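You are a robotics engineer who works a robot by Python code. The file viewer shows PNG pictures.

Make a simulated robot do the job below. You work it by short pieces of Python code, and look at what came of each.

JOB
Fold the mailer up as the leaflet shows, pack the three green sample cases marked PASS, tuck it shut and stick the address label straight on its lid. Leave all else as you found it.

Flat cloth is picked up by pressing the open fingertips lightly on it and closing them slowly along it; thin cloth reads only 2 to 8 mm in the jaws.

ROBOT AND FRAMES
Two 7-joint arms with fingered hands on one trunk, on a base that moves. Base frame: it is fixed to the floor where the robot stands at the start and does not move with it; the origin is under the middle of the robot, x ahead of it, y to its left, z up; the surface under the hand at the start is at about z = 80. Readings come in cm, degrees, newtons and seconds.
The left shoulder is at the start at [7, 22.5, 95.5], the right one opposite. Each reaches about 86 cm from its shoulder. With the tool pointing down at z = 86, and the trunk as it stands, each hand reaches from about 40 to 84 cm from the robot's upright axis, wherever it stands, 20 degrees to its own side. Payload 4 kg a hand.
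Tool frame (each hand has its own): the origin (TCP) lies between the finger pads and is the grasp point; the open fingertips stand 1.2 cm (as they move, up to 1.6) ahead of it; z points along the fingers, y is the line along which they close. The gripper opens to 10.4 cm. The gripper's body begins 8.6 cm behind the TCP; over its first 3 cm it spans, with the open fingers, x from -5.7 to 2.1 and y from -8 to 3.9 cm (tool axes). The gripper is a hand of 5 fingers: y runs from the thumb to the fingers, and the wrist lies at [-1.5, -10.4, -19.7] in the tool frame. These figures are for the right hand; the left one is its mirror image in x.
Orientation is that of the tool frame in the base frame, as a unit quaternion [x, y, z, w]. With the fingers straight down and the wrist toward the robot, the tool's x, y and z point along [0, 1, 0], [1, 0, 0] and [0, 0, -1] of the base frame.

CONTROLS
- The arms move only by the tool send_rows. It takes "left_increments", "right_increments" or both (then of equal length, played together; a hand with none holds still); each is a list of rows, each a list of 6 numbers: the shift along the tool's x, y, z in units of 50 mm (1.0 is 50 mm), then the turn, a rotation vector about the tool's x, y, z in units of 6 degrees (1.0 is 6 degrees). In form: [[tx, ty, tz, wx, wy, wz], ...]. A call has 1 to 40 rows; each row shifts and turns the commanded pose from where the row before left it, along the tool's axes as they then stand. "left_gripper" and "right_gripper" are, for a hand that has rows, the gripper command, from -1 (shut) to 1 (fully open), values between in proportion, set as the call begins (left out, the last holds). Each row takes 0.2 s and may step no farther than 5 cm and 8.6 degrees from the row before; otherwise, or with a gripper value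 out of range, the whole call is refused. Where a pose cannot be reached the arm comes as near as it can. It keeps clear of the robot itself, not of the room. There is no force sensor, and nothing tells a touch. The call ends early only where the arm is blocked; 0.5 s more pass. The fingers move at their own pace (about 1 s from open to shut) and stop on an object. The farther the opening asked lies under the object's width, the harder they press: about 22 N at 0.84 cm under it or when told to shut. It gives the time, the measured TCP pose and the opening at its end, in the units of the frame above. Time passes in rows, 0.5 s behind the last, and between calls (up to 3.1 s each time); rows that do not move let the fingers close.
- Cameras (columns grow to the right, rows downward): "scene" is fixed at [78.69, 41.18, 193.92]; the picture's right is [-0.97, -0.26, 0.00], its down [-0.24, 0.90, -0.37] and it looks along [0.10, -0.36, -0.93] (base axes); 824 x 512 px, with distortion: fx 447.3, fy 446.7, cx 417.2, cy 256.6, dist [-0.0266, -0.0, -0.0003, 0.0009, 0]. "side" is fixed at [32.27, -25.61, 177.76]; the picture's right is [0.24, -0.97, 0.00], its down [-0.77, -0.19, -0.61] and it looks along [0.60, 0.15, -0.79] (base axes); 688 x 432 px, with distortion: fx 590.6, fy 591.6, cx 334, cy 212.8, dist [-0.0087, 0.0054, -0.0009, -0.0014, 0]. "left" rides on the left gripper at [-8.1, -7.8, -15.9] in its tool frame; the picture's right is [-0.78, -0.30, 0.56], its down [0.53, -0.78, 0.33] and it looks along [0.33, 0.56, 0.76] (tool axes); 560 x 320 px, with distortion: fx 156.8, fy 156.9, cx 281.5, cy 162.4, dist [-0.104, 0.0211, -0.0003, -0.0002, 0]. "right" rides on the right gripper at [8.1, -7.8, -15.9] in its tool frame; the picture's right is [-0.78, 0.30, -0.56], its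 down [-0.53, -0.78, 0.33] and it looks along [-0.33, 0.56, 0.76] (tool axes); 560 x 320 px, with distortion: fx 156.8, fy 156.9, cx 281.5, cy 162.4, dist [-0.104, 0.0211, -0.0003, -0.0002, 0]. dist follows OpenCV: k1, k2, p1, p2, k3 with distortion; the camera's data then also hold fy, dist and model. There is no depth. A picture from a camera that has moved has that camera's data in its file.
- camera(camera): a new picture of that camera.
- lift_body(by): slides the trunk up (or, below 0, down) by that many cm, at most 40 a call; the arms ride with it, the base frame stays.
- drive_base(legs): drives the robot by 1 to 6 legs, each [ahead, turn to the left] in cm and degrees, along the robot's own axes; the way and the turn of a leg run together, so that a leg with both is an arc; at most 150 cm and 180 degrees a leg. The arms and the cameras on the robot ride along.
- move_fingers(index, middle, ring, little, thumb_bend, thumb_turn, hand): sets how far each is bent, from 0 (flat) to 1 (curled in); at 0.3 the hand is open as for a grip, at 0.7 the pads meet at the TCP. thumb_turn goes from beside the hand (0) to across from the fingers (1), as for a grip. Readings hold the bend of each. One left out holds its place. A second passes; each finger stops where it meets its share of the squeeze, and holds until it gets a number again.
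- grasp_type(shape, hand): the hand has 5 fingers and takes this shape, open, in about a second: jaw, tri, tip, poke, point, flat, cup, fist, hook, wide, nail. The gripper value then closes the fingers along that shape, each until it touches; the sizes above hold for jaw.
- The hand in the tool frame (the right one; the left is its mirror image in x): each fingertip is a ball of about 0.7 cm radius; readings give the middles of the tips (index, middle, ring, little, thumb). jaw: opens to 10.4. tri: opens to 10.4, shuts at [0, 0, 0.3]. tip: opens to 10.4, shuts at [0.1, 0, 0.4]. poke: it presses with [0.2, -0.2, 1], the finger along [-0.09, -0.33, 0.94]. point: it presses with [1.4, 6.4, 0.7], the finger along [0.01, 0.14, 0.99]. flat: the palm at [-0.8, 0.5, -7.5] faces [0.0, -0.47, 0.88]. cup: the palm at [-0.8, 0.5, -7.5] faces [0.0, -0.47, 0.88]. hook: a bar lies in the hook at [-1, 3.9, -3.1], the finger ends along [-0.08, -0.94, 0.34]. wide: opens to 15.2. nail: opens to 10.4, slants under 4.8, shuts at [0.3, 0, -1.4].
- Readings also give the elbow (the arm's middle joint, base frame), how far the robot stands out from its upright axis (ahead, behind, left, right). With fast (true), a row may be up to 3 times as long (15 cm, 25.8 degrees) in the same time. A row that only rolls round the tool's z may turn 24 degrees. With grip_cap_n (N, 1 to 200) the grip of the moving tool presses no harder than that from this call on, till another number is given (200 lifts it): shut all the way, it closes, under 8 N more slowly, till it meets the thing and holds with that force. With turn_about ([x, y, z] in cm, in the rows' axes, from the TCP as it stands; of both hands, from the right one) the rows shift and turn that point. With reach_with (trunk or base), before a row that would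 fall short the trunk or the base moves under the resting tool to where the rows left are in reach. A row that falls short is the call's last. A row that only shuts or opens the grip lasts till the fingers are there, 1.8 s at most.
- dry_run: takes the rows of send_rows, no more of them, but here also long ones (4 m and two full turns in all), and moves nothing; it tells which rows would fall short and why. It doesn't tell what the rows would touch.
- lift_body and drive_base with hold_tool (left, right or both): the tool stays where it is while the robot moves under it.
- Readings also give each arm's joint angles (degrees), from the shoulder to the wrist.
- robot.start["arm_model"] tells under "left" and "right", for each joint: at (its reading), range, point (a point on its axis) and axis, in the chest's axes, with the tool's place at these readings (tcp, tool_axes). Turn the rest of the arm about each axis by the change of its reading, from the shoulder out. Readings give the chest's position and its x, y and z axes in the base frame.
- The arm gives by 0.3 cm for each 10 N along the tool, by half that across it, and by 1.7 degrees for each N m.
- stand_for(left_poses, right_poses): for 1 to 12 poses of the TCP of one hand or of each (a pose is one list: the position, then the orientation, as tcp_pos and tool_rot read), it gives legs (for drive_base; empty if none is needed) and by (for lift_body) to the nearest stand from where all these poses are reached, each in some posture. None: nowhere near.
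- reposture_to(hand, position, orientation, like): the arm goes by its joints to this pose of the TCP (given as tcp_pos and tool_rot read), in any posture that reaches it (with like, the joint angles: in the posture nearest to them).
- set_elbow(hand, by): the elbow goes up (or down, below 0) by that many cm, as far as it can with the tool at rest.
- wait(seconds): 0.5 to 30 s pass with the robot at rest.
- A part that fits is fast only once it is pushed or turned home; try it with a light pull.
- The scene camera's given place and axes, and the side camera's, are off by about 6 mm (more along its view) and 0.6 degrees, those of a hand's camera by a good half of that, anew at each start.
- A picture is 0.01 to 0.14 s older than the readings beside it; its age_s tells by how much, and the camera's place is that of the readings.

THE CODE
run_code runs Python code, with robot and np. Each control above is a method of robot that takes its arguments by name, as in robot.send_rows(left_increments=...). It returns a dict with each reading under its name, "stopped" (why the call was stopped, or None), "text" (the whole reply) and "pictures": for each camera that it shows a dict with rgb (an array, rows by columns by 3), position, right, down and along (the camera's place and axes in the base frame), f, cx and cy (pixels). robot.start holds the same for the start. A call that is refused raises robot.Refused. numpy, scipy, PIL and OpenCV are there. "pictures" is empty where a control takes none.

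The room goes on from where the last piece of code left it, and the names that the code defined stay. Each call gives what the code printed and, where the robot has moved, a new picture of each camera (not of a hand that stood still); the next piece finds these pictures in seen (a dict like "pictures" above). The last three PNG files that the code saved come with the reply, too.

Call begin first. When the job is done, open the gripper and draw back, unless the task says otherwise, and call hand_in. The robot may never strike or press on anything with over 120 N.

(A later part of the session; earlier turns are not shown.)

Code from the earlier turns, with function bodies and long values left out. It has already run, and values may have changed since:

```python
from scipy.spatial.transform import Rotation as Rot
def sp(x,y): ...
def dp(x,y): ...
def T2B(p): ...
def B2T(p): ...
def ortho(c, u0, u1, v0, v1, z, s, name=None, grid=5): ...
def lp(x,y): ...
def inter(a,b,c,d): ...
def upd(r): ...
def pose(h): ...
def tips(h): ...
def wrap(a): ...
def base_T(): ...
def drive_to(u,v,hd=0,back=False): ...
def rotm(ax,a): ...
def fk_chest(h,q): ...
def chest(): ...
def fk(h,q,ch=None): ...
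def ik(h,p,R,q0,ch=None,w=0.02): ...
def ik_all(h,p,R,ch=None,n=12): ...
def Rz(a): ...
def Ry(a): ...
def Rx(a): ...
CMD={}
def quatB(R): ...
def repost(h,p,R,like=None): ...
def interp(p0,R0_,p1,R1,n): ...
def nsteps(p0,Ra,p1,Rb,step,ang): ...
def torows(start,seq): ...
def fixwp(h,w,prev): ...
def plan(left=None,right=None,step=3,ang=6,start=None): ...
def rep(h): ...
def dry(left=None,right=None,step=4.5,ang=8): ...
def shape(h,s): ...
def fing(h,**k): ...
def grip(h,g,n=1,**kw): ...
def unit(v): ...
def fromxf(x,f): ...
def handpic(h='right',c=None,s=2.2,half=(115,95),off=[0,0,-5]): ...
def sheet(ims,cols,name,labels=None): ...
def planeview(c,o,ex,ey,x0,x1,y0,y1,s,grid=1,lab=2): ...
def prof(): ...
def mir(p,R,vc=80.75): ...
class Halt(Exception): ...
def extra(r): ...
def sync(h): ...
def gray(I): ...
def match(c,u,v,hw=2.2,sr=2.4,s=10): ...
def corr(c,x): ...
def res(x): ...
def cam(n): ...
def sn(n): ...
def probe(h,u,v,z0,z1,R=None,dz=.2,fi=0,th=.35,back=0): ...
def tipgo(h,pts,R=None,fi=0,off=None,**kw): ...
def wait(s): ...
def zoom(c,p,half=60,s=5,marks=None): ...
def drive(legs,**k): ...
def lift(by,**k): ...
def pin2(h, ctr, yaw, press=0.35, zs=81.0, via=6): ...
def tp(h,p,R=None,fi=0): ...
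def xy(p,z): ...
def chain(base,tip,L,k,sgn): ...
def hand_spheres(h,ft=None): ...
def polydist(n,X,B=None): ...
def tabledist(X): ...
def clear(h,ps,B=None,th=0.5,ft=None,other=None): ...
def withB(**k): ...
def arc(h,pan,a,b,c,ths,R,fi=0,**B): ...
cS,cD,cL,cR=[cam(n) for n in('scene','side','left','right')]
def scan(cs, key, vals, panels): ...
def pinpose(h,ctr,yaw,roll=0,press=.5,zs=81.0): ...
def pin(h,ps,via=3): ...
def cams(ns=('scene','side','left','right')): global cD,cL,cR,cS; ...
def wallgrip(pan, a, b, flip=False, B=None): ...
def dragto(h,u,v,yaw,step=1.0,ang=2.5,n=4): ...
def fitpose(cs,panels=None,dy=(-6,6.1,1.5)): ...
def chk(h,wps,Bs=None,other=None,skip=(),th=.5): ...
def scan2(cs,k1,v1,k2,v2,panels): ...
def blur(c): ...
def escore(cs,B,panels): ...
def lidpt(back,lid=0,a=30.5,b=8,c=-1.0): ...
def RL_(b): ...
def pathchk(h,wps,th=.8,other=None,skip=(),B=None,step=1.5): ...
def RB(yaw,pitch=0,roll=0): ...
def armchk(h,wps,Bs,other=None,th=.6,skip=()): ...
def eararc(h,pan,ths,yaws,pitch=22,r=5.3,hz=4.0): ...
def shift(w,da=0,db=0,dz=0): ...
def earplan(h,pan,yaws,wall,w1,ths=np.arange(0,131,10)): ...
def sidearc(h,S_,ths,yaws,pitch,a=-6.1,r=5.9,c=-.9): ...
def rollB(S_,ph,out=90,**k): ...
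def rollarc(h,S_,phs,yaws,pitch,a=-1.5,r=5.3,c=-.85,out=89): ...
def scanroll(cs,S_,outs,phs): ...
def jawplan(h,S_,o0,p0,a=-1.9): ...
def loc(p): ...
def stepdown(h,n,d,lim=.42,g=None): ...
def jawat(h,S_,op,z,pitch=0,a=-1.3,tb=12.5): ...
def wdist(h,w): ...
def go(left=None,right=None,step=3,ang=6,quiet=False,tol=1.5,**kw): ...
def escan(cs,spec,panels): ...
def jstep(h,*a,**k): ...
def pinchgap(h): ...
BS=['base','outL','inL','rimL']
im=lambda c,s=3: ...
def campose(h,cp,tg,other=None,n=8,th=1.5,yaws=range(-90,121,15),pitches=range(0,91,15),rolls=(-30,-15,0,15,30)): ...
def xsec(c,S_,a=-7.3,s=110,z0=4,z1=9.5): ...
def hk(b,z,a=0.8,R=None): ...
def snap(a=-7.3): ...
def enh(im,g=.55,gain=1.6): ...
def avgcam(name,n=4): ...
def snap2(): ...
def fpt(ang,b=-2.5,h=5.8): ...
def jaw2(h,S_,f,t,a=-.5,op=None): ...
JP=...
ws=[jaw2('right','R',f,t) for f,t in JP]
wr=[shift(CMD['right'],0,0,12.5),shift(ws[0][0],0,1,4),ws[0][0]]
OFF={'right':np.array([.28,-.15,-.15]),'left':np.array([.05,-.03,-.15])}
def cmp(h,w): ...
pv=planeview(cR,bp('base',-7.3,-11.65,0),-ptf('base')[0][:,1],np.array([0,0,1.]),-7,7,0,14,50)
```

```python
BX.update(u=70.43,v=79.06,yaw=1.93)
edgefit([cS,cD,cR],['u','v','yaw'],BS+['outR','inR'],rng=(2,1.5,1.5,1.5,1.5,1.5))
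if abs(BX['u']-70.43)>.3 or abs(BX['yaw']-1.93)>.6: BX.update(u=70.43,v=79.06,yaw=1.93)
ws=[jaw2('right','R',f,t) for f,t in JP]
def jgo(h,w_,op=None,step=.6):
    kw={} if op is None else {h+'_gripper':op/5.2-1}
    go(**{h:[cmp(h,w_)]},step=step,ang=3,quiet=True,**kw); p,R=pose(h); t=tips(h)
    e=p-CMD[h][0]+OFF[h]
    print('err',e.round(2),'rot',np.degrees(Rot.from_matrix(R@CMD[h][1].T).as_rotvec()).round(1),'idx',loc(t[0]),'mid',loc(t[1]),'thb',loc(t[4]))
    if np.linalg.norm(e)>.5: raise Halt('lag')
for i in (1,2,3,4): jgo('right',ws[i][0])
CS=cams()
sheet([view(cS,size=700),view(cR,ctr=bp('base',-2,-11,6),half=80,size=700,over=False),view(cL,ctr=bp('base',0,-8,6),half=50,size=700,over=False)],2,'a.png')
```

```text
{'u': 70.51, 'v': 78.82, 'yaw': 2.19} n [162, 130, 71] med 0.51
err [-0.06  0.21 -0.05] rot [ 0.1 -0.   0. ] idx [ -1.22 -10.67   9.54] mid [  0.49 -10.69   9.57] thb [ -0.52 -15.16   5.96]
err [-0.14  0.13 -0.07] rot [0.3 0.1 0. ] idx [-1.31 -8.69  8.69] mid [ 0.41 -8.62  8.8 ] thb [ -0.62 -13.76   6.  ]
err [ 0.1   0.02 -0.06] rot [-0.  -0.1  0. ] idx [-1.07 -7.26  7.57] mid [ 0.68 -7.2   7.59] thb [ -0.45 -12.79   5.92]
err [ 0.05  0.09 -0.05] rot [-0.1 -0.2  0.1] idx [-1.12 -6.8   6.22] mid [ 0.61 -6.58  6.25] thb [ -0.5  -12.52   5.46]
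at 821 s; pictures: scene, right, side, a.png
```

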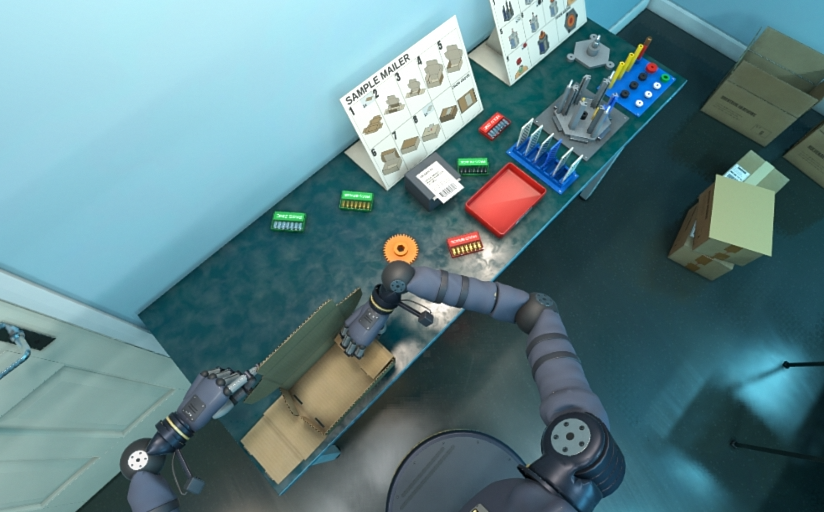

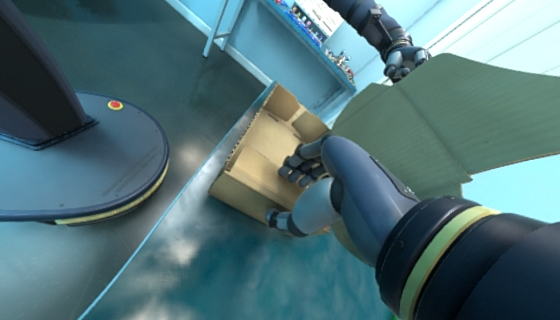

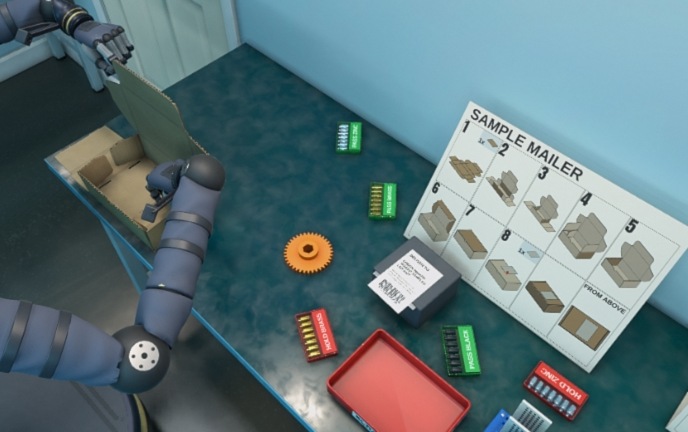

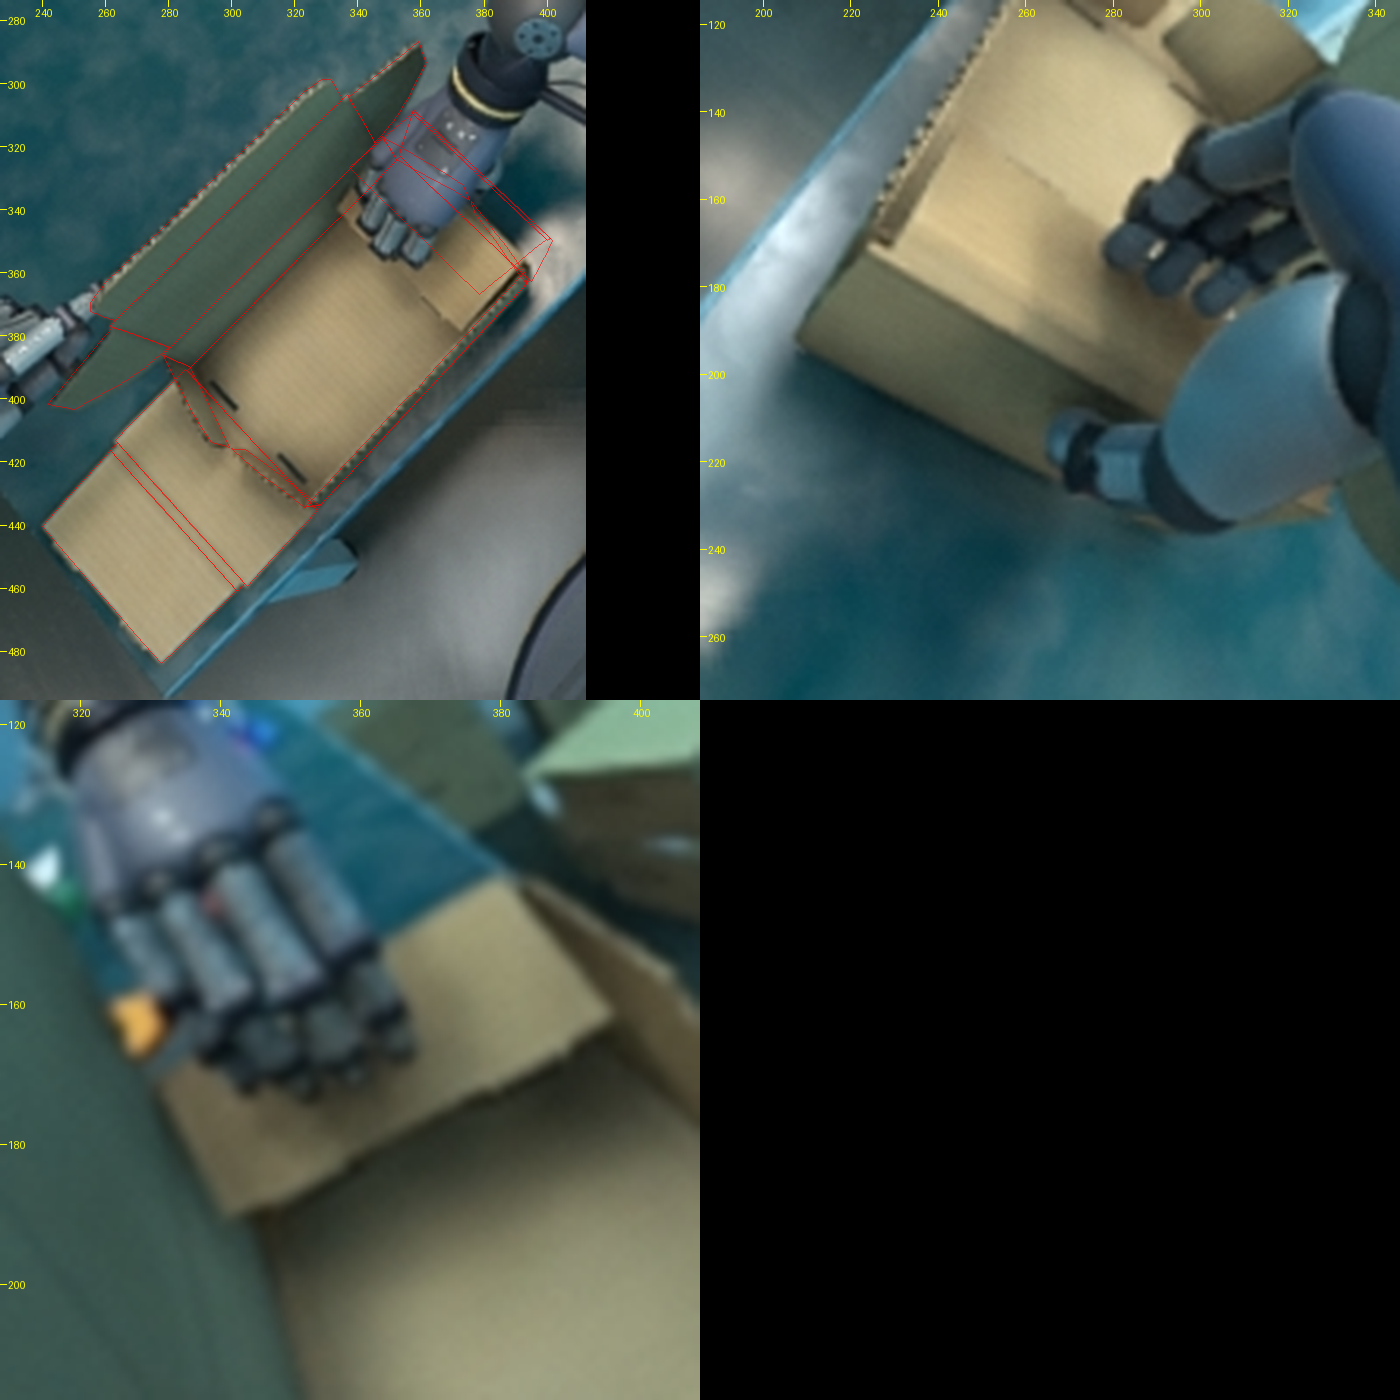

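```python
edgefit([cS,cD],['u','v','yaw'],BS,rng=(2,1.5,1.5,1.5,1.5,1.5))
ws=[jaw2('right','R',f,t) for f,t in JP]
ims=[]; zq=bp('base',-2,-10,2)
for i in (5,6,7,8):
    jgo('right',ws[i][0],op=None if i==5 else ws[i][1],step=.5)
    if i>5: ims.append(enh(zoom(avgcam('left',2),zq,35,9),.7,1.3))
sheet(ims,3,'a.png')
```

```text
{'u': 70.19, 'v': 78.76, 'yaw': 1.26} n [97, 89] med 0.49
err [ 0.21  0.18 -0.04] rot [ 0.5  0.1 -0. ] idx [-0.96 -6.72  4.68] mid [ 0.81 -6.69  4.8 ] thb [ -0.34 -12.48   4.44]
err [ 0.12 -0.11  0.11] rot [0.2 0.3 0. ] idx [-0.99 -7.78  3.68] mid [ 0.74 -7.62  3.64] thb [ -0.36 -12.25   3.79]
err [-0.05  0.17 -0.1 ] rot [ 0.1 -0.1 -0. ] idx [-1.11 -8.66  2.41] mid [ 0.58 -8.47  2.42] thb [ -0.44 -11.65   2.79]
err [-0.02  0.12  0.13] rot [ 0.4 -0.1 -0. ] idx [-1.16 -9.13  2.05] mid [ 0.52 -9.09  2.06] thb [ -0.48 -12.1    2.61]
at 825 s; pictures: scene, right, side, a.png
```

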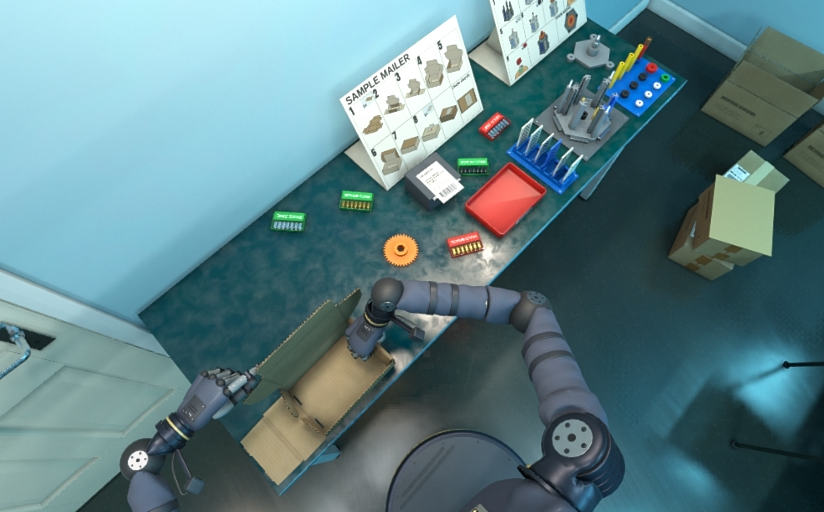

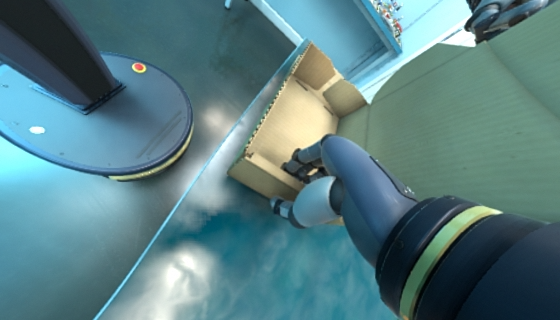

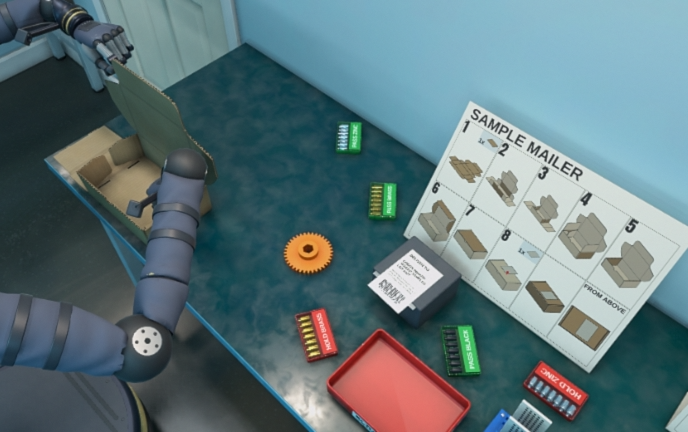

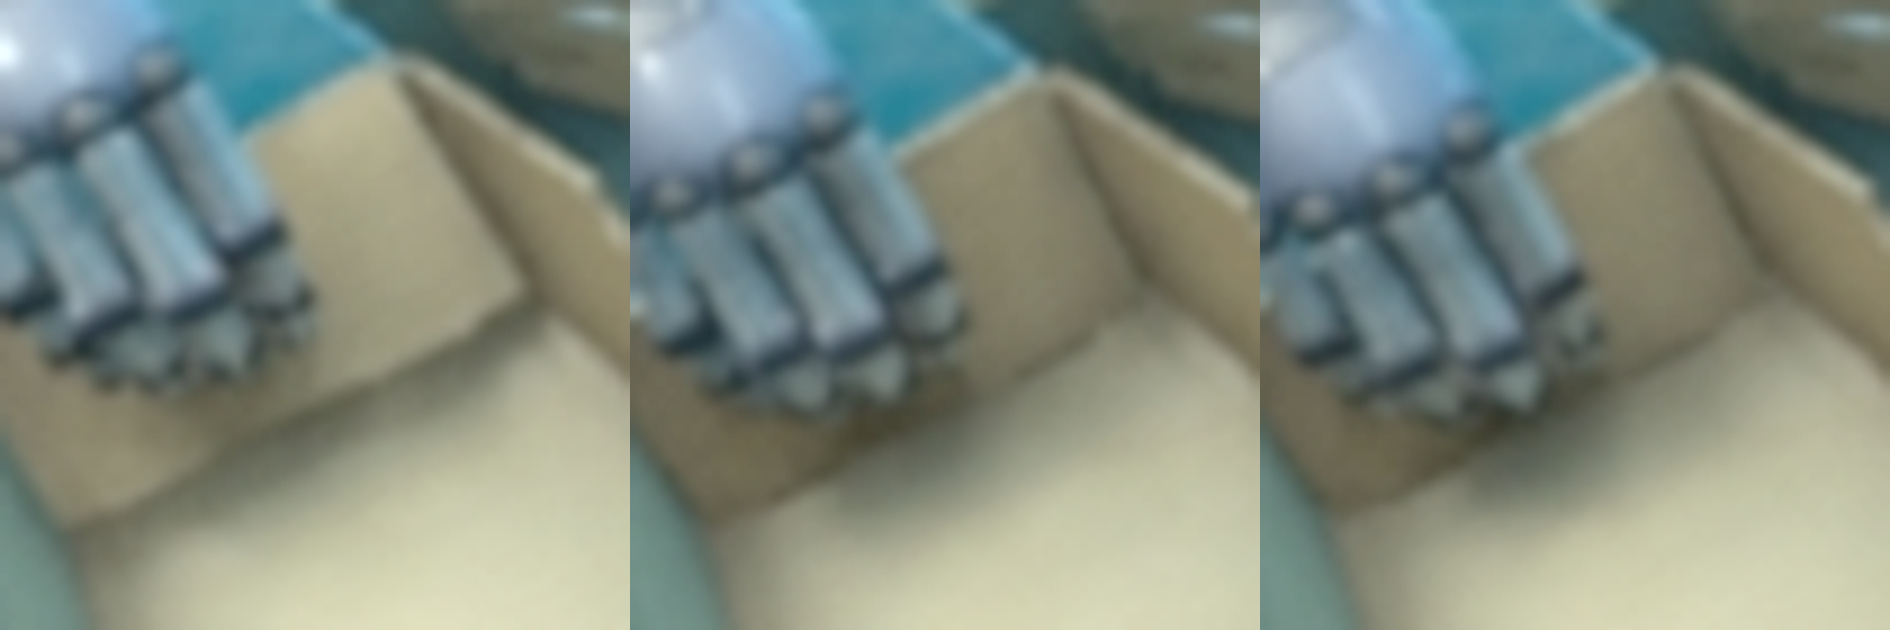

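```python
go(right=[shift(CMD['right'],0,-.3,-.1)],step=.2,right_gripper=1.2/5.2-1)
print(pinchgap('right'),[loc(x).round(2).tolist() for x in tips('right')[[0,1,4]]])
ims=[enh(zoom(avgcam('left',2),zq,35,9),.7,1.3)]
grip('right',-1,4)
print(pinchgap('right'),[loc(x).round(2).tolist() for x in tips('right')[[0,1,4]]]); rep('right')
ims.append(enh(zoom(avgcam('left',2),zq,35,9),.7,1.3))
ims.append(zoom(cam('right'),bp('base',-5,-11.2,7.3),35,9))
sheet(ims,3,'a.png')
```

```text
right at [69.91 67.65 82.64] err [-0.31  0.16  0.14] rot [ 0.33  0.02 -0.03] open 1.54
2.06 [[-1.1, -9.87, 1.86], [0.61, -9.74, 1.93], [-0.66, -11.82, 2.4]]
1.97 [[-1.11, -9.99, 2.01], [0.63, -9.84, 1.94], [-0.48, -11.85, 2.39]]
right at [69.97 67.63 82.67] err [-0.25  0.15  0.17] rot [ 0.33  0.02 -0.03] open 1.22
at 827 s; pictures: scene, right, side, a.png
```

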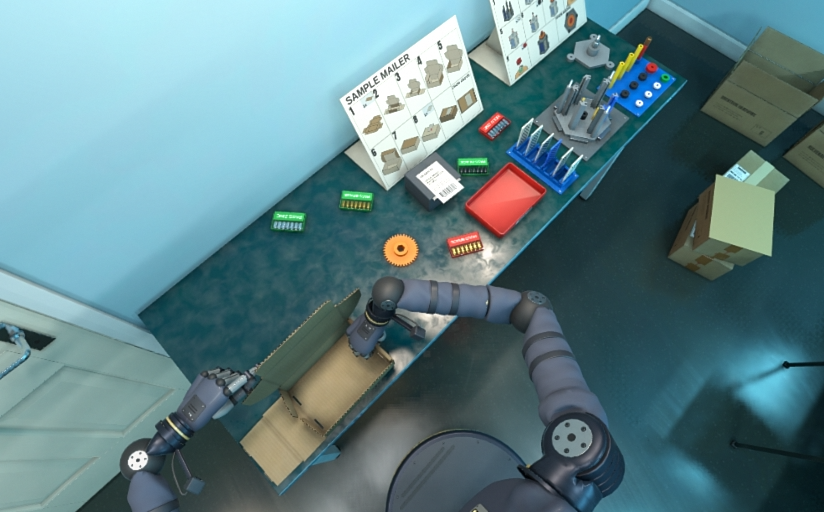

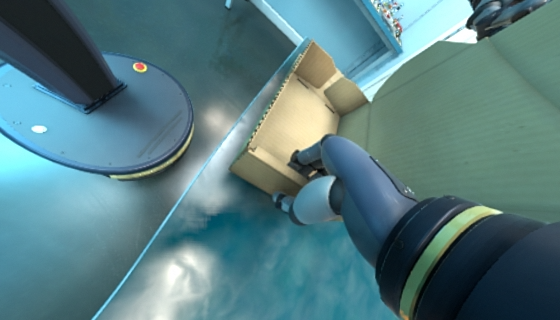

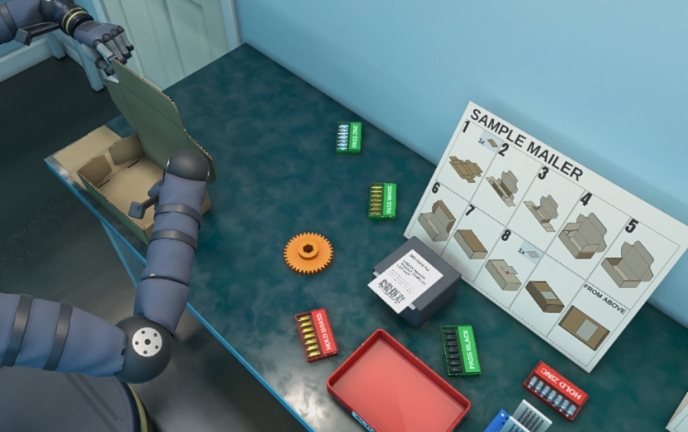

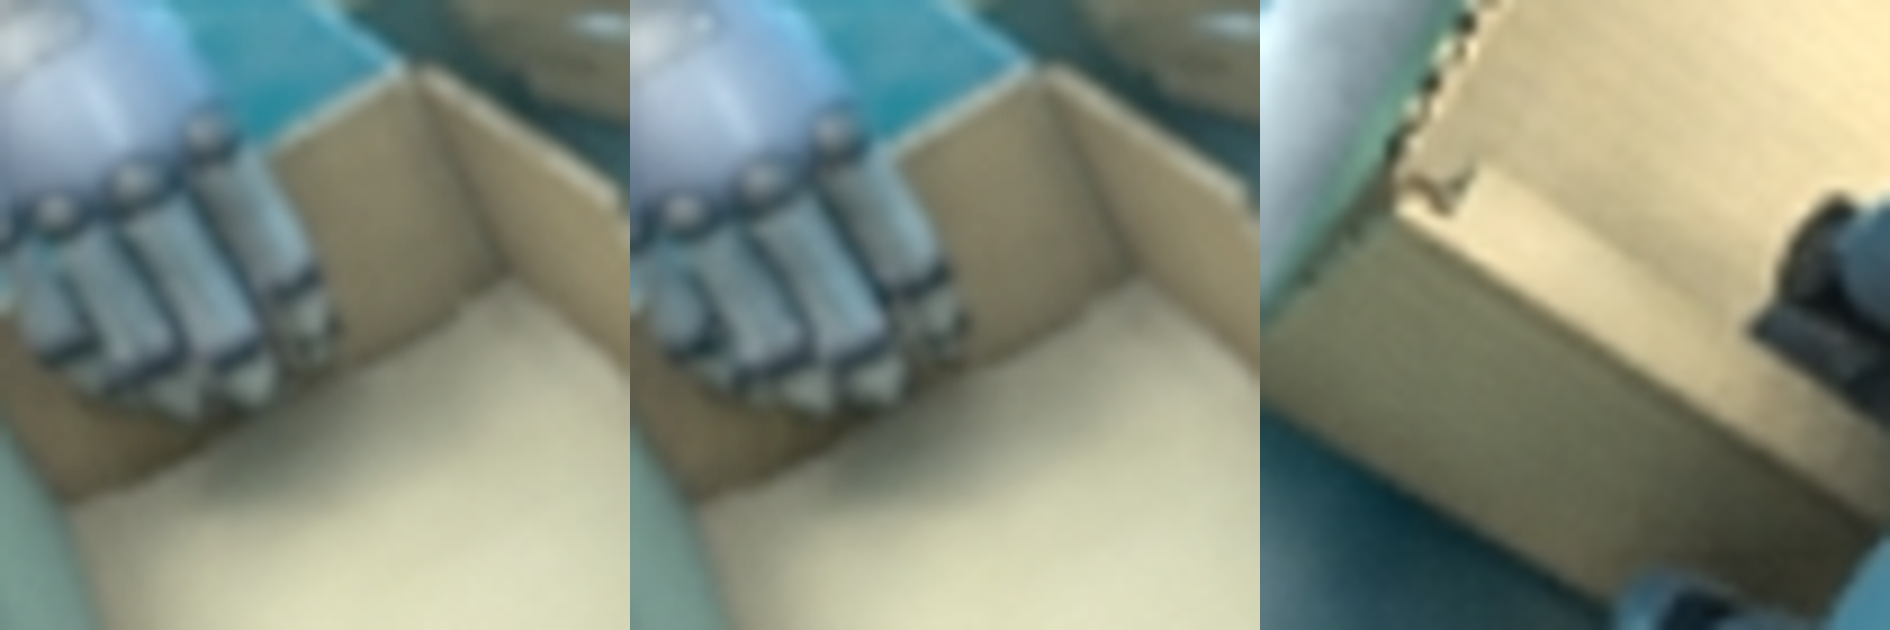

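```python
ims=[]
for op in (1.4,2.4,4.0):
    grip('right',op/5.2-1,3)
    print(op,pinchgap('right'),[loc(x).round(2).tolist() for x in tips('right')[[0,1,4]]])
    ims.append(enh(zoom(avgcam('left',2),zq,35,9),.7,1.3))
sheet(ims,3,'a.png')
```

```text
1.4 2.25 [[-1.18, -9.9, 1.86], [0.64, -9.84, 1.92], [-0.43, -12.09, 2.28]]
2.4 3.82 [[-1.18, -9.22, 1.74], [0.55, -9.23, 1.72], [-0.59, -13.01, 2.31]]
4.0 5.56 [[-1.19, -8.45, 1.73], [0.47, -8.3, 1.76], [-0.59, -13.89, 2.42]]
at 831 s; pictures: scene, right, side, a.png
```

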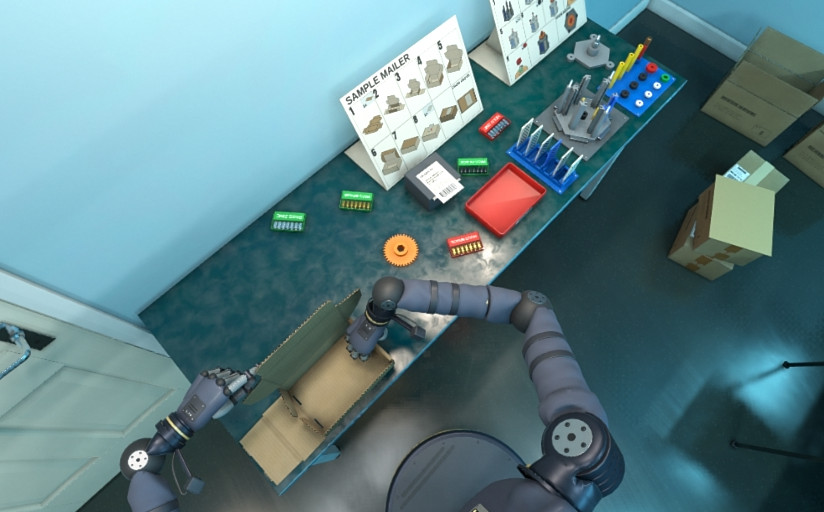

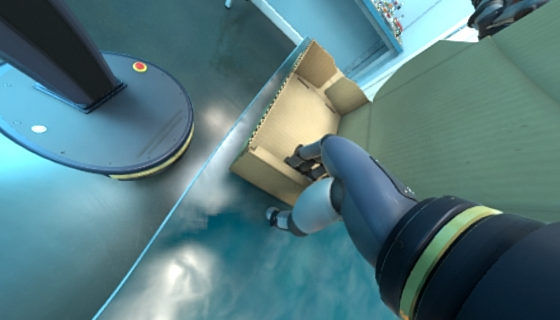

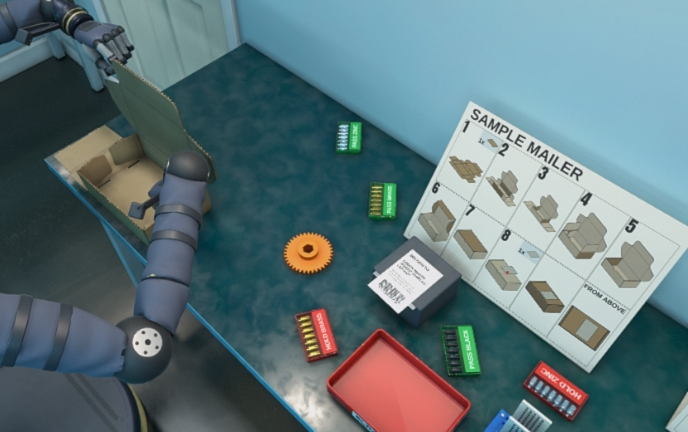

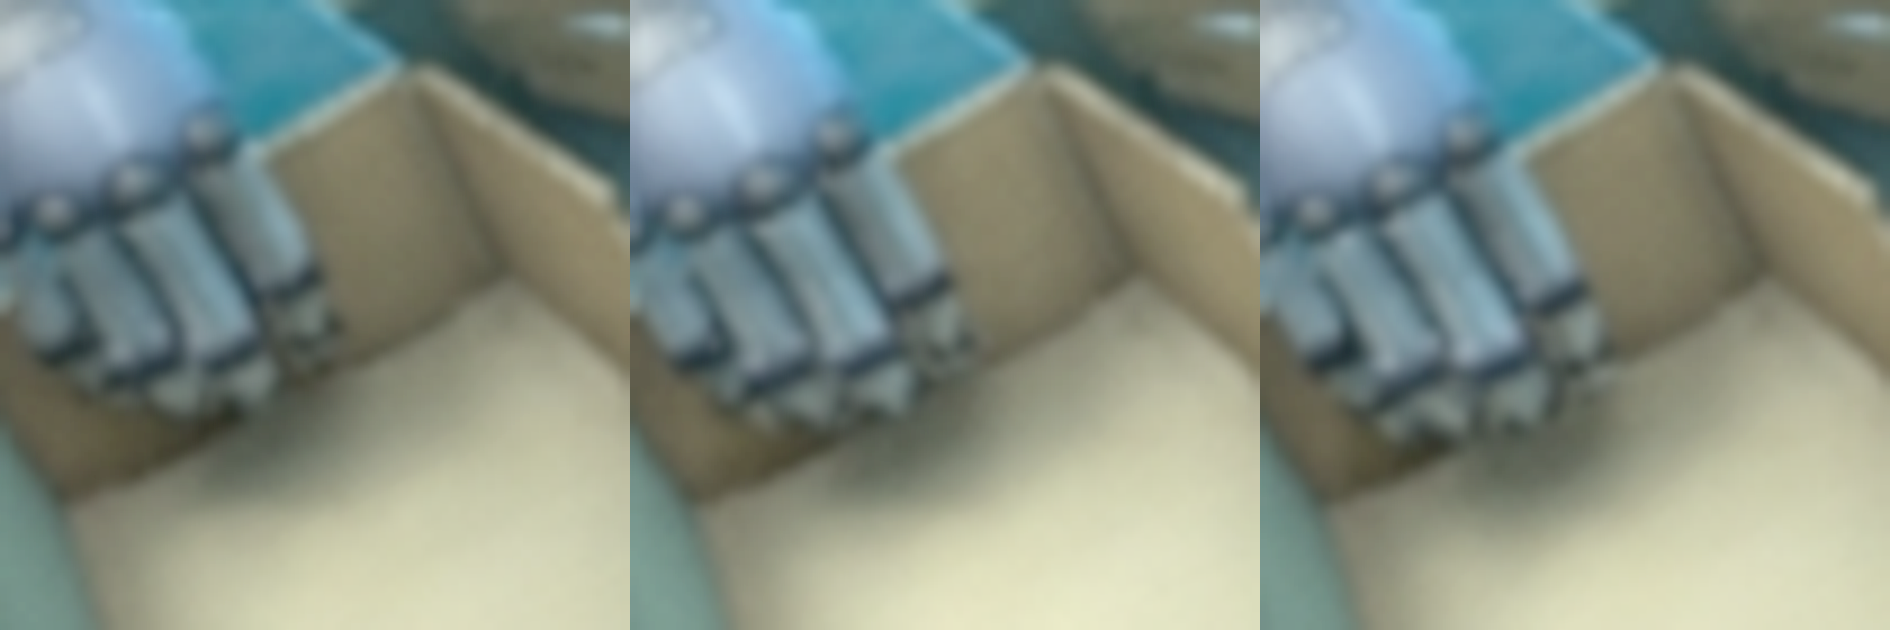

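```python
BX.update(outR=90,rimR=90,inR=90,feR=90,beR=90)
go(left=[shift(CMD['left'],4.0,0,0)],step=.4)
wait(2)
CS=cams()
ims=[enh(zoom(avgcam('left',2),zq,35,9),.7,1.3),zoom(cR,bp('base',-5,-11.2,7.3),35,9),view(cS,size=630,over=False)]
sheet(ims,3,'a.png')
```

```text
left at [83.36 92.01 99.77] err [-0.01 -0.   -0.04] rot [-0.09  0.03 -0.21] open 0.01
at 835 s; pictures: scene, left, side, a.png
```

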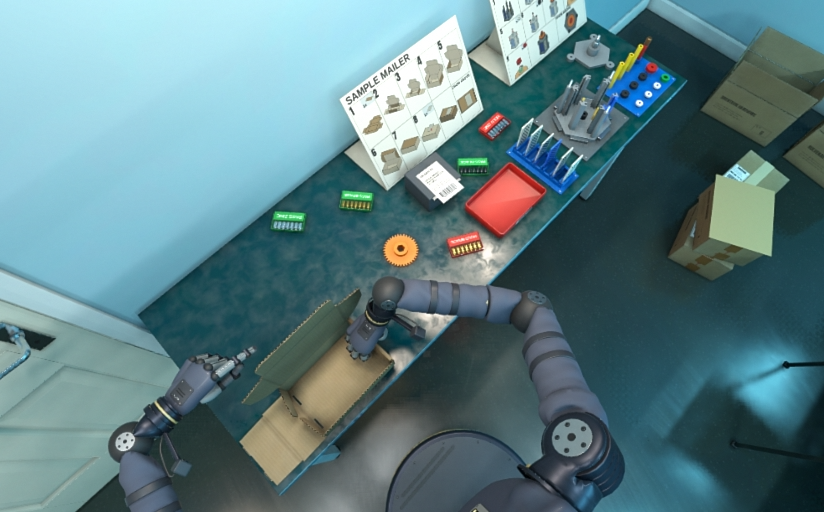

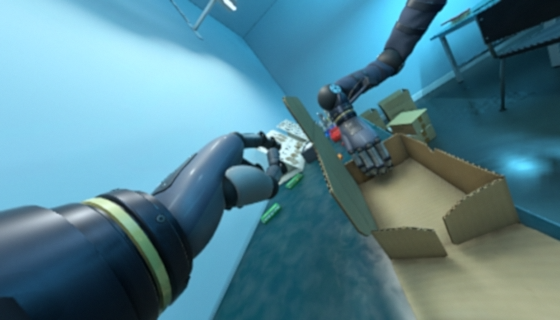

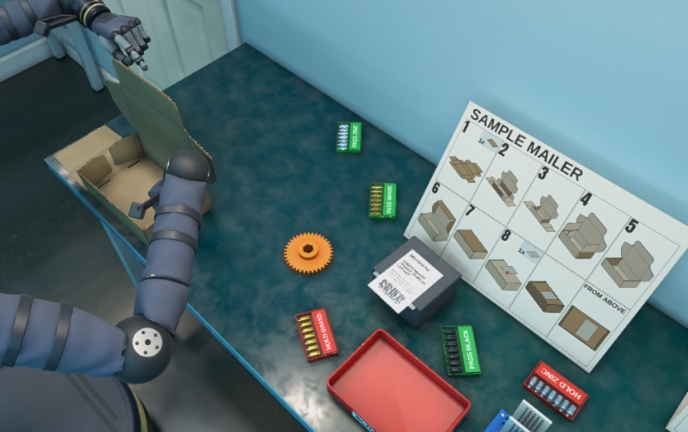

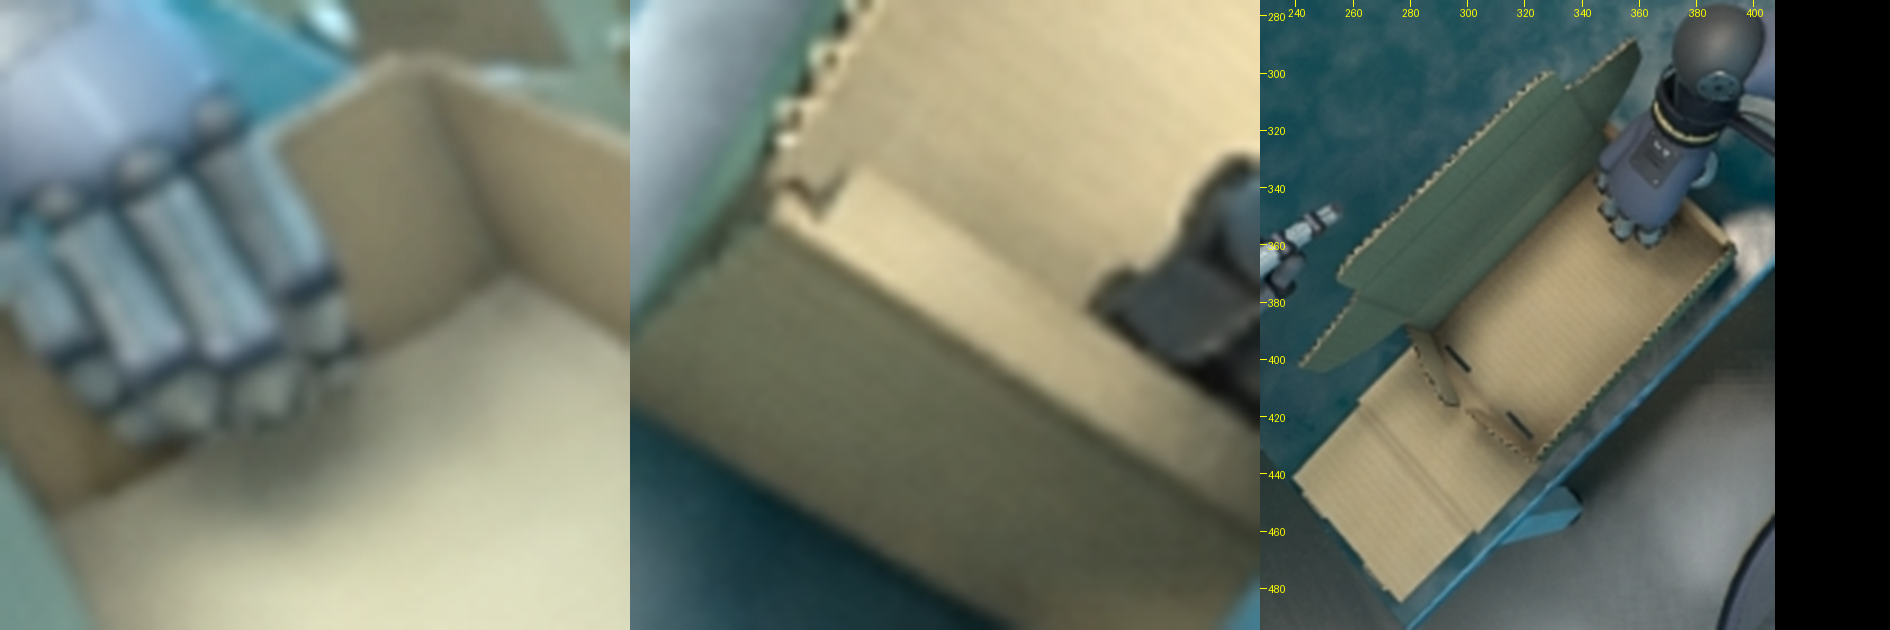

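```python
BX.update(u=70.43,v=79.2,yaw=1.9,back=88,lid=1)
edgefit([cS,cD,cL],['u','v','yaw'],['base','outL','front','feL','beL'],rng=(2,1.5,1.5,1.5,1.5,1.5))
def topv(c,z=0,s=30,B=None):
    Rb,tb=ptf('base',B); return planeview(c,bp('base',0,0,z,B),-Rb[:,1],Rb[:,0],-30,14,-11,11,s)
sheet([topv(avgcam('scene'),.1,40),topv(avgcam('side'),.1,40)],1,'a.png')
print(BS); print(type(PAN)); print(PAN['inL'] if isinstance(PAN,dict) else '')
```

```text
{'u': 70.33, 'v': 79.19, 'yaw': 1.87} n [143, 124, 113] med 0.47
['base', 'outL', 'inL', 'rimL']
<class 'dict'>
('rimL', ((0, 19.6), (1, 0)), [(-7.2, 19.6), (-6.85, 26.7), (6.85, 26.7), (7.2, 19.6)])
at 835 s; pictures: a.png
```

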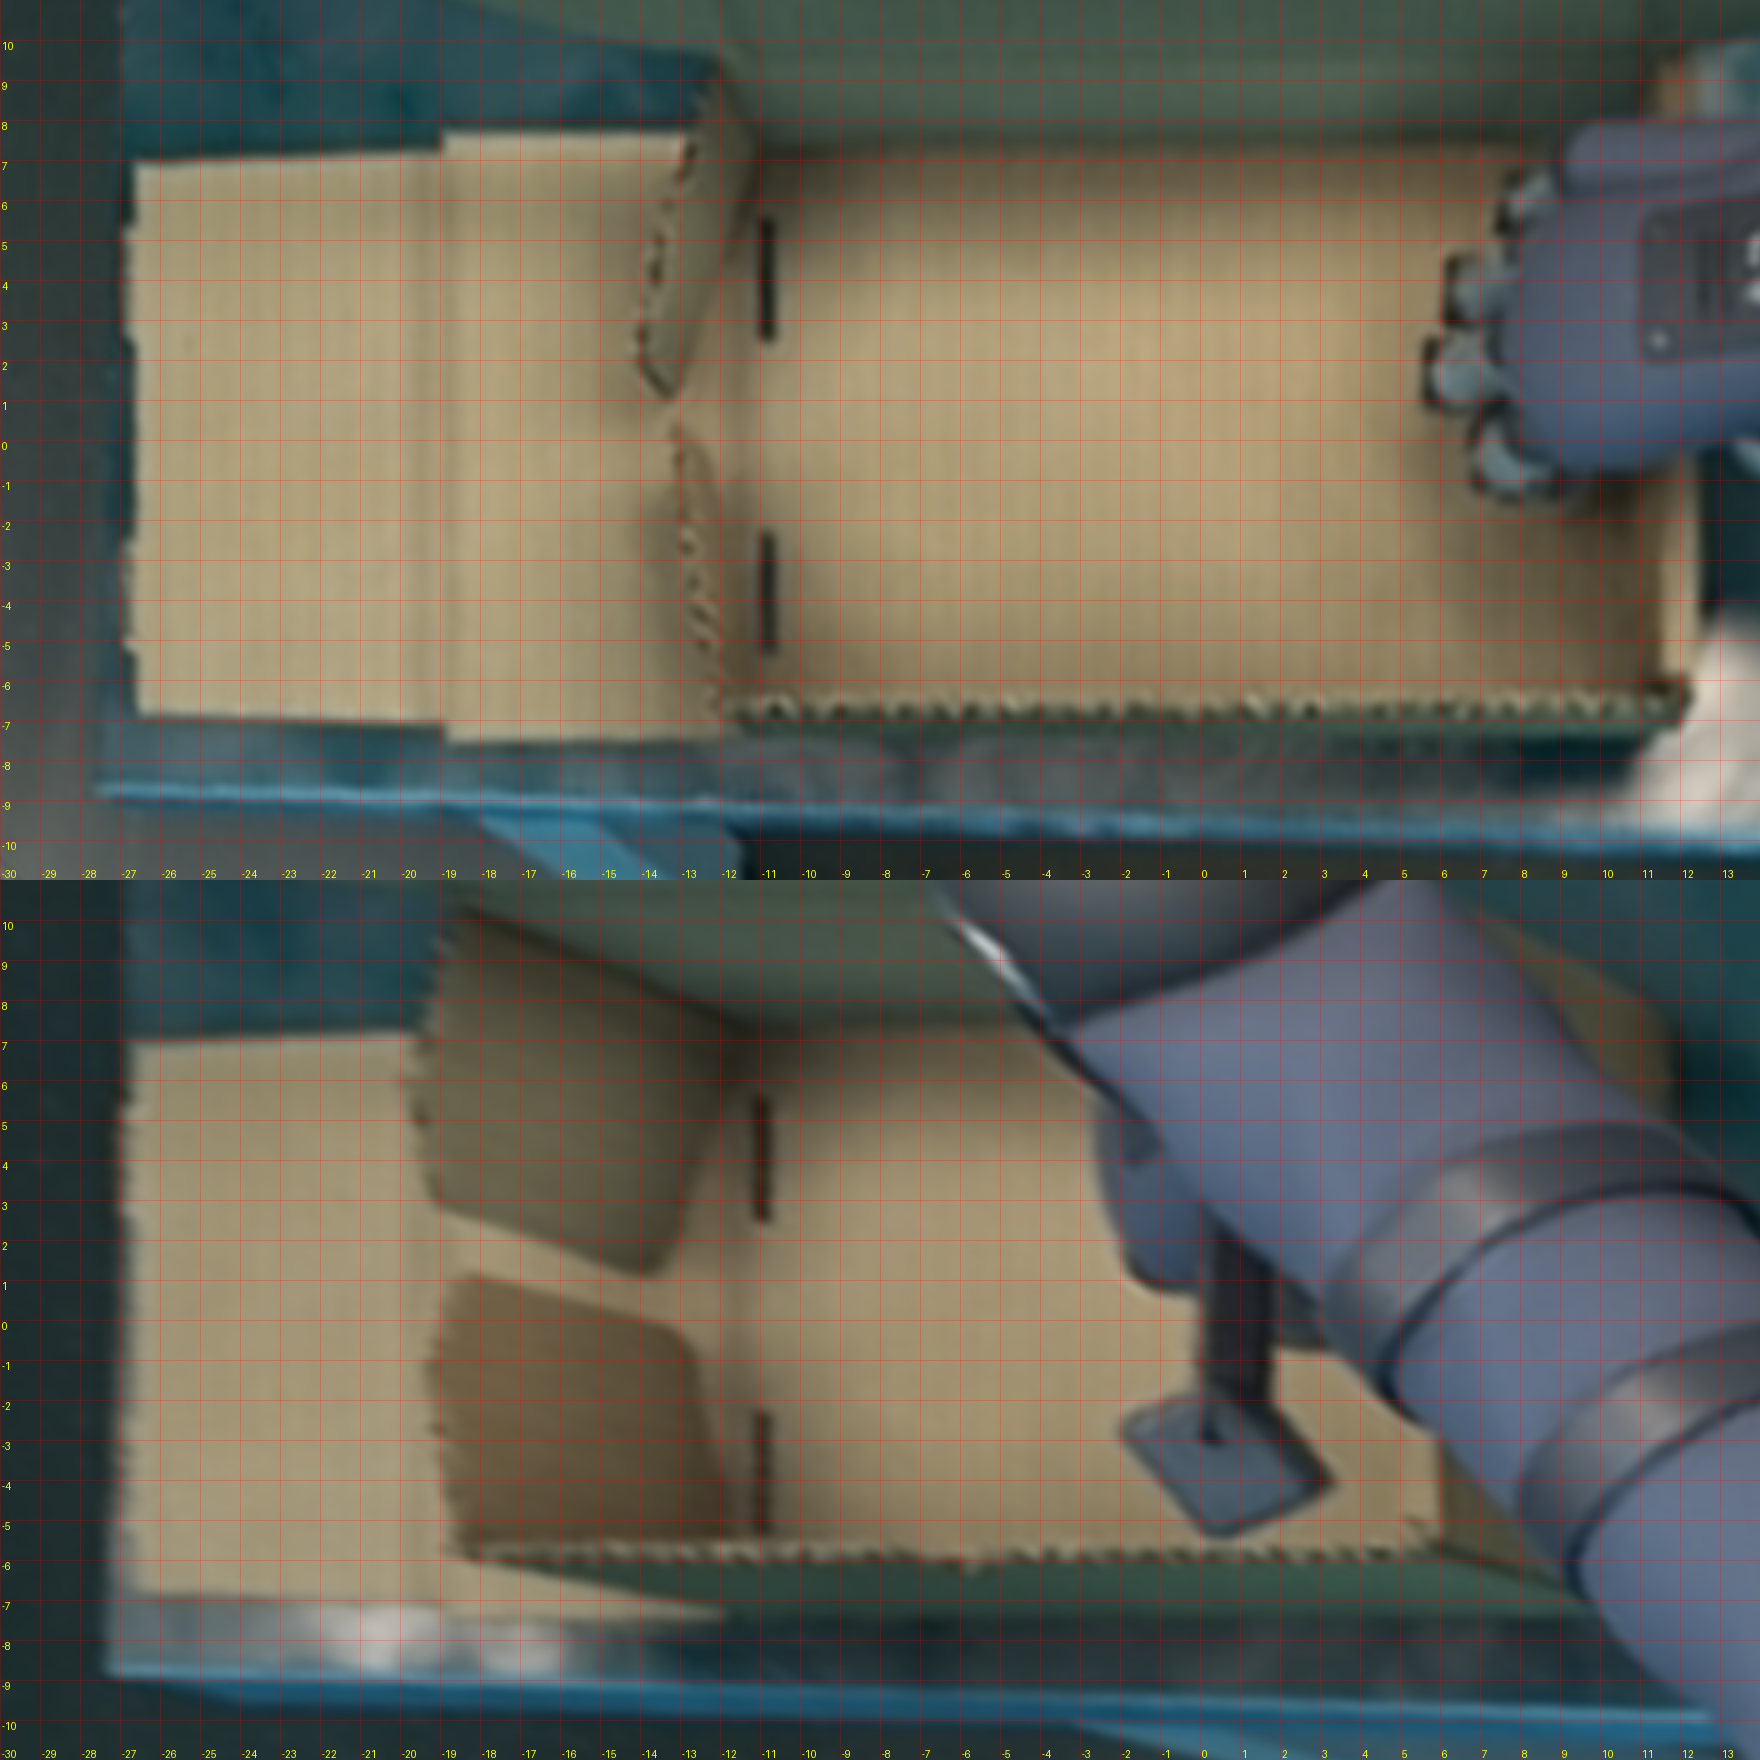

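```python
BX.update(u=70.4)
wl=[tp('left',bp('base',13,14,25),RB(-82,42)),tp('left',bp('base',8,21,26),RB(-82,42)),tp('left',bp('base',-4,24,21),RB(-70,40)),tp('left',bp('base',-10,24,14),RB(-50,40))]
print([round(wdist('left',x)) for x in wl])
pathchk('left',wl,th=2,other=pose('right'))
go(left=wl)
c=(loc(tips('right')[0])[1]+loc(tips('right')[4])[1])/2; print('centre',c)
go(right=[shift(CMD['right'],0,-11.3-c,0)],quiet=True)
grip('right',1.3/5.2-1,3); grip('right',-1,3); print(pinchgap('right'))
dragto('right',69.0,79.2,12)
CS=cams()
edgefit([cS,cD],['u','v','yaw'],['base','outL','front','feL','beL','inL'])
sheet([topv(avgcam('scene'),.1,40)],1,'a.png')
```

```text
[58, 56, 42, 33]
left 28 {}
left at [ 57.57 107.29  90.34] err [ 0.13  0.01 -0.02] rot [-0.13 -0.19  0.  ] open 0.01
centre -11.582322177960023
1.86
right at [70.42 67.99 82.72] err [-0.4   0.07  0.22] rot [ 0.38 -0.05 -0.18] open 0.68
{'u': 69.98, 'v': 79.44, 'yaw': 7.65} n [99, 89] med 0.7
at 844 s; pictures: scene, right, left, side, a.png
```

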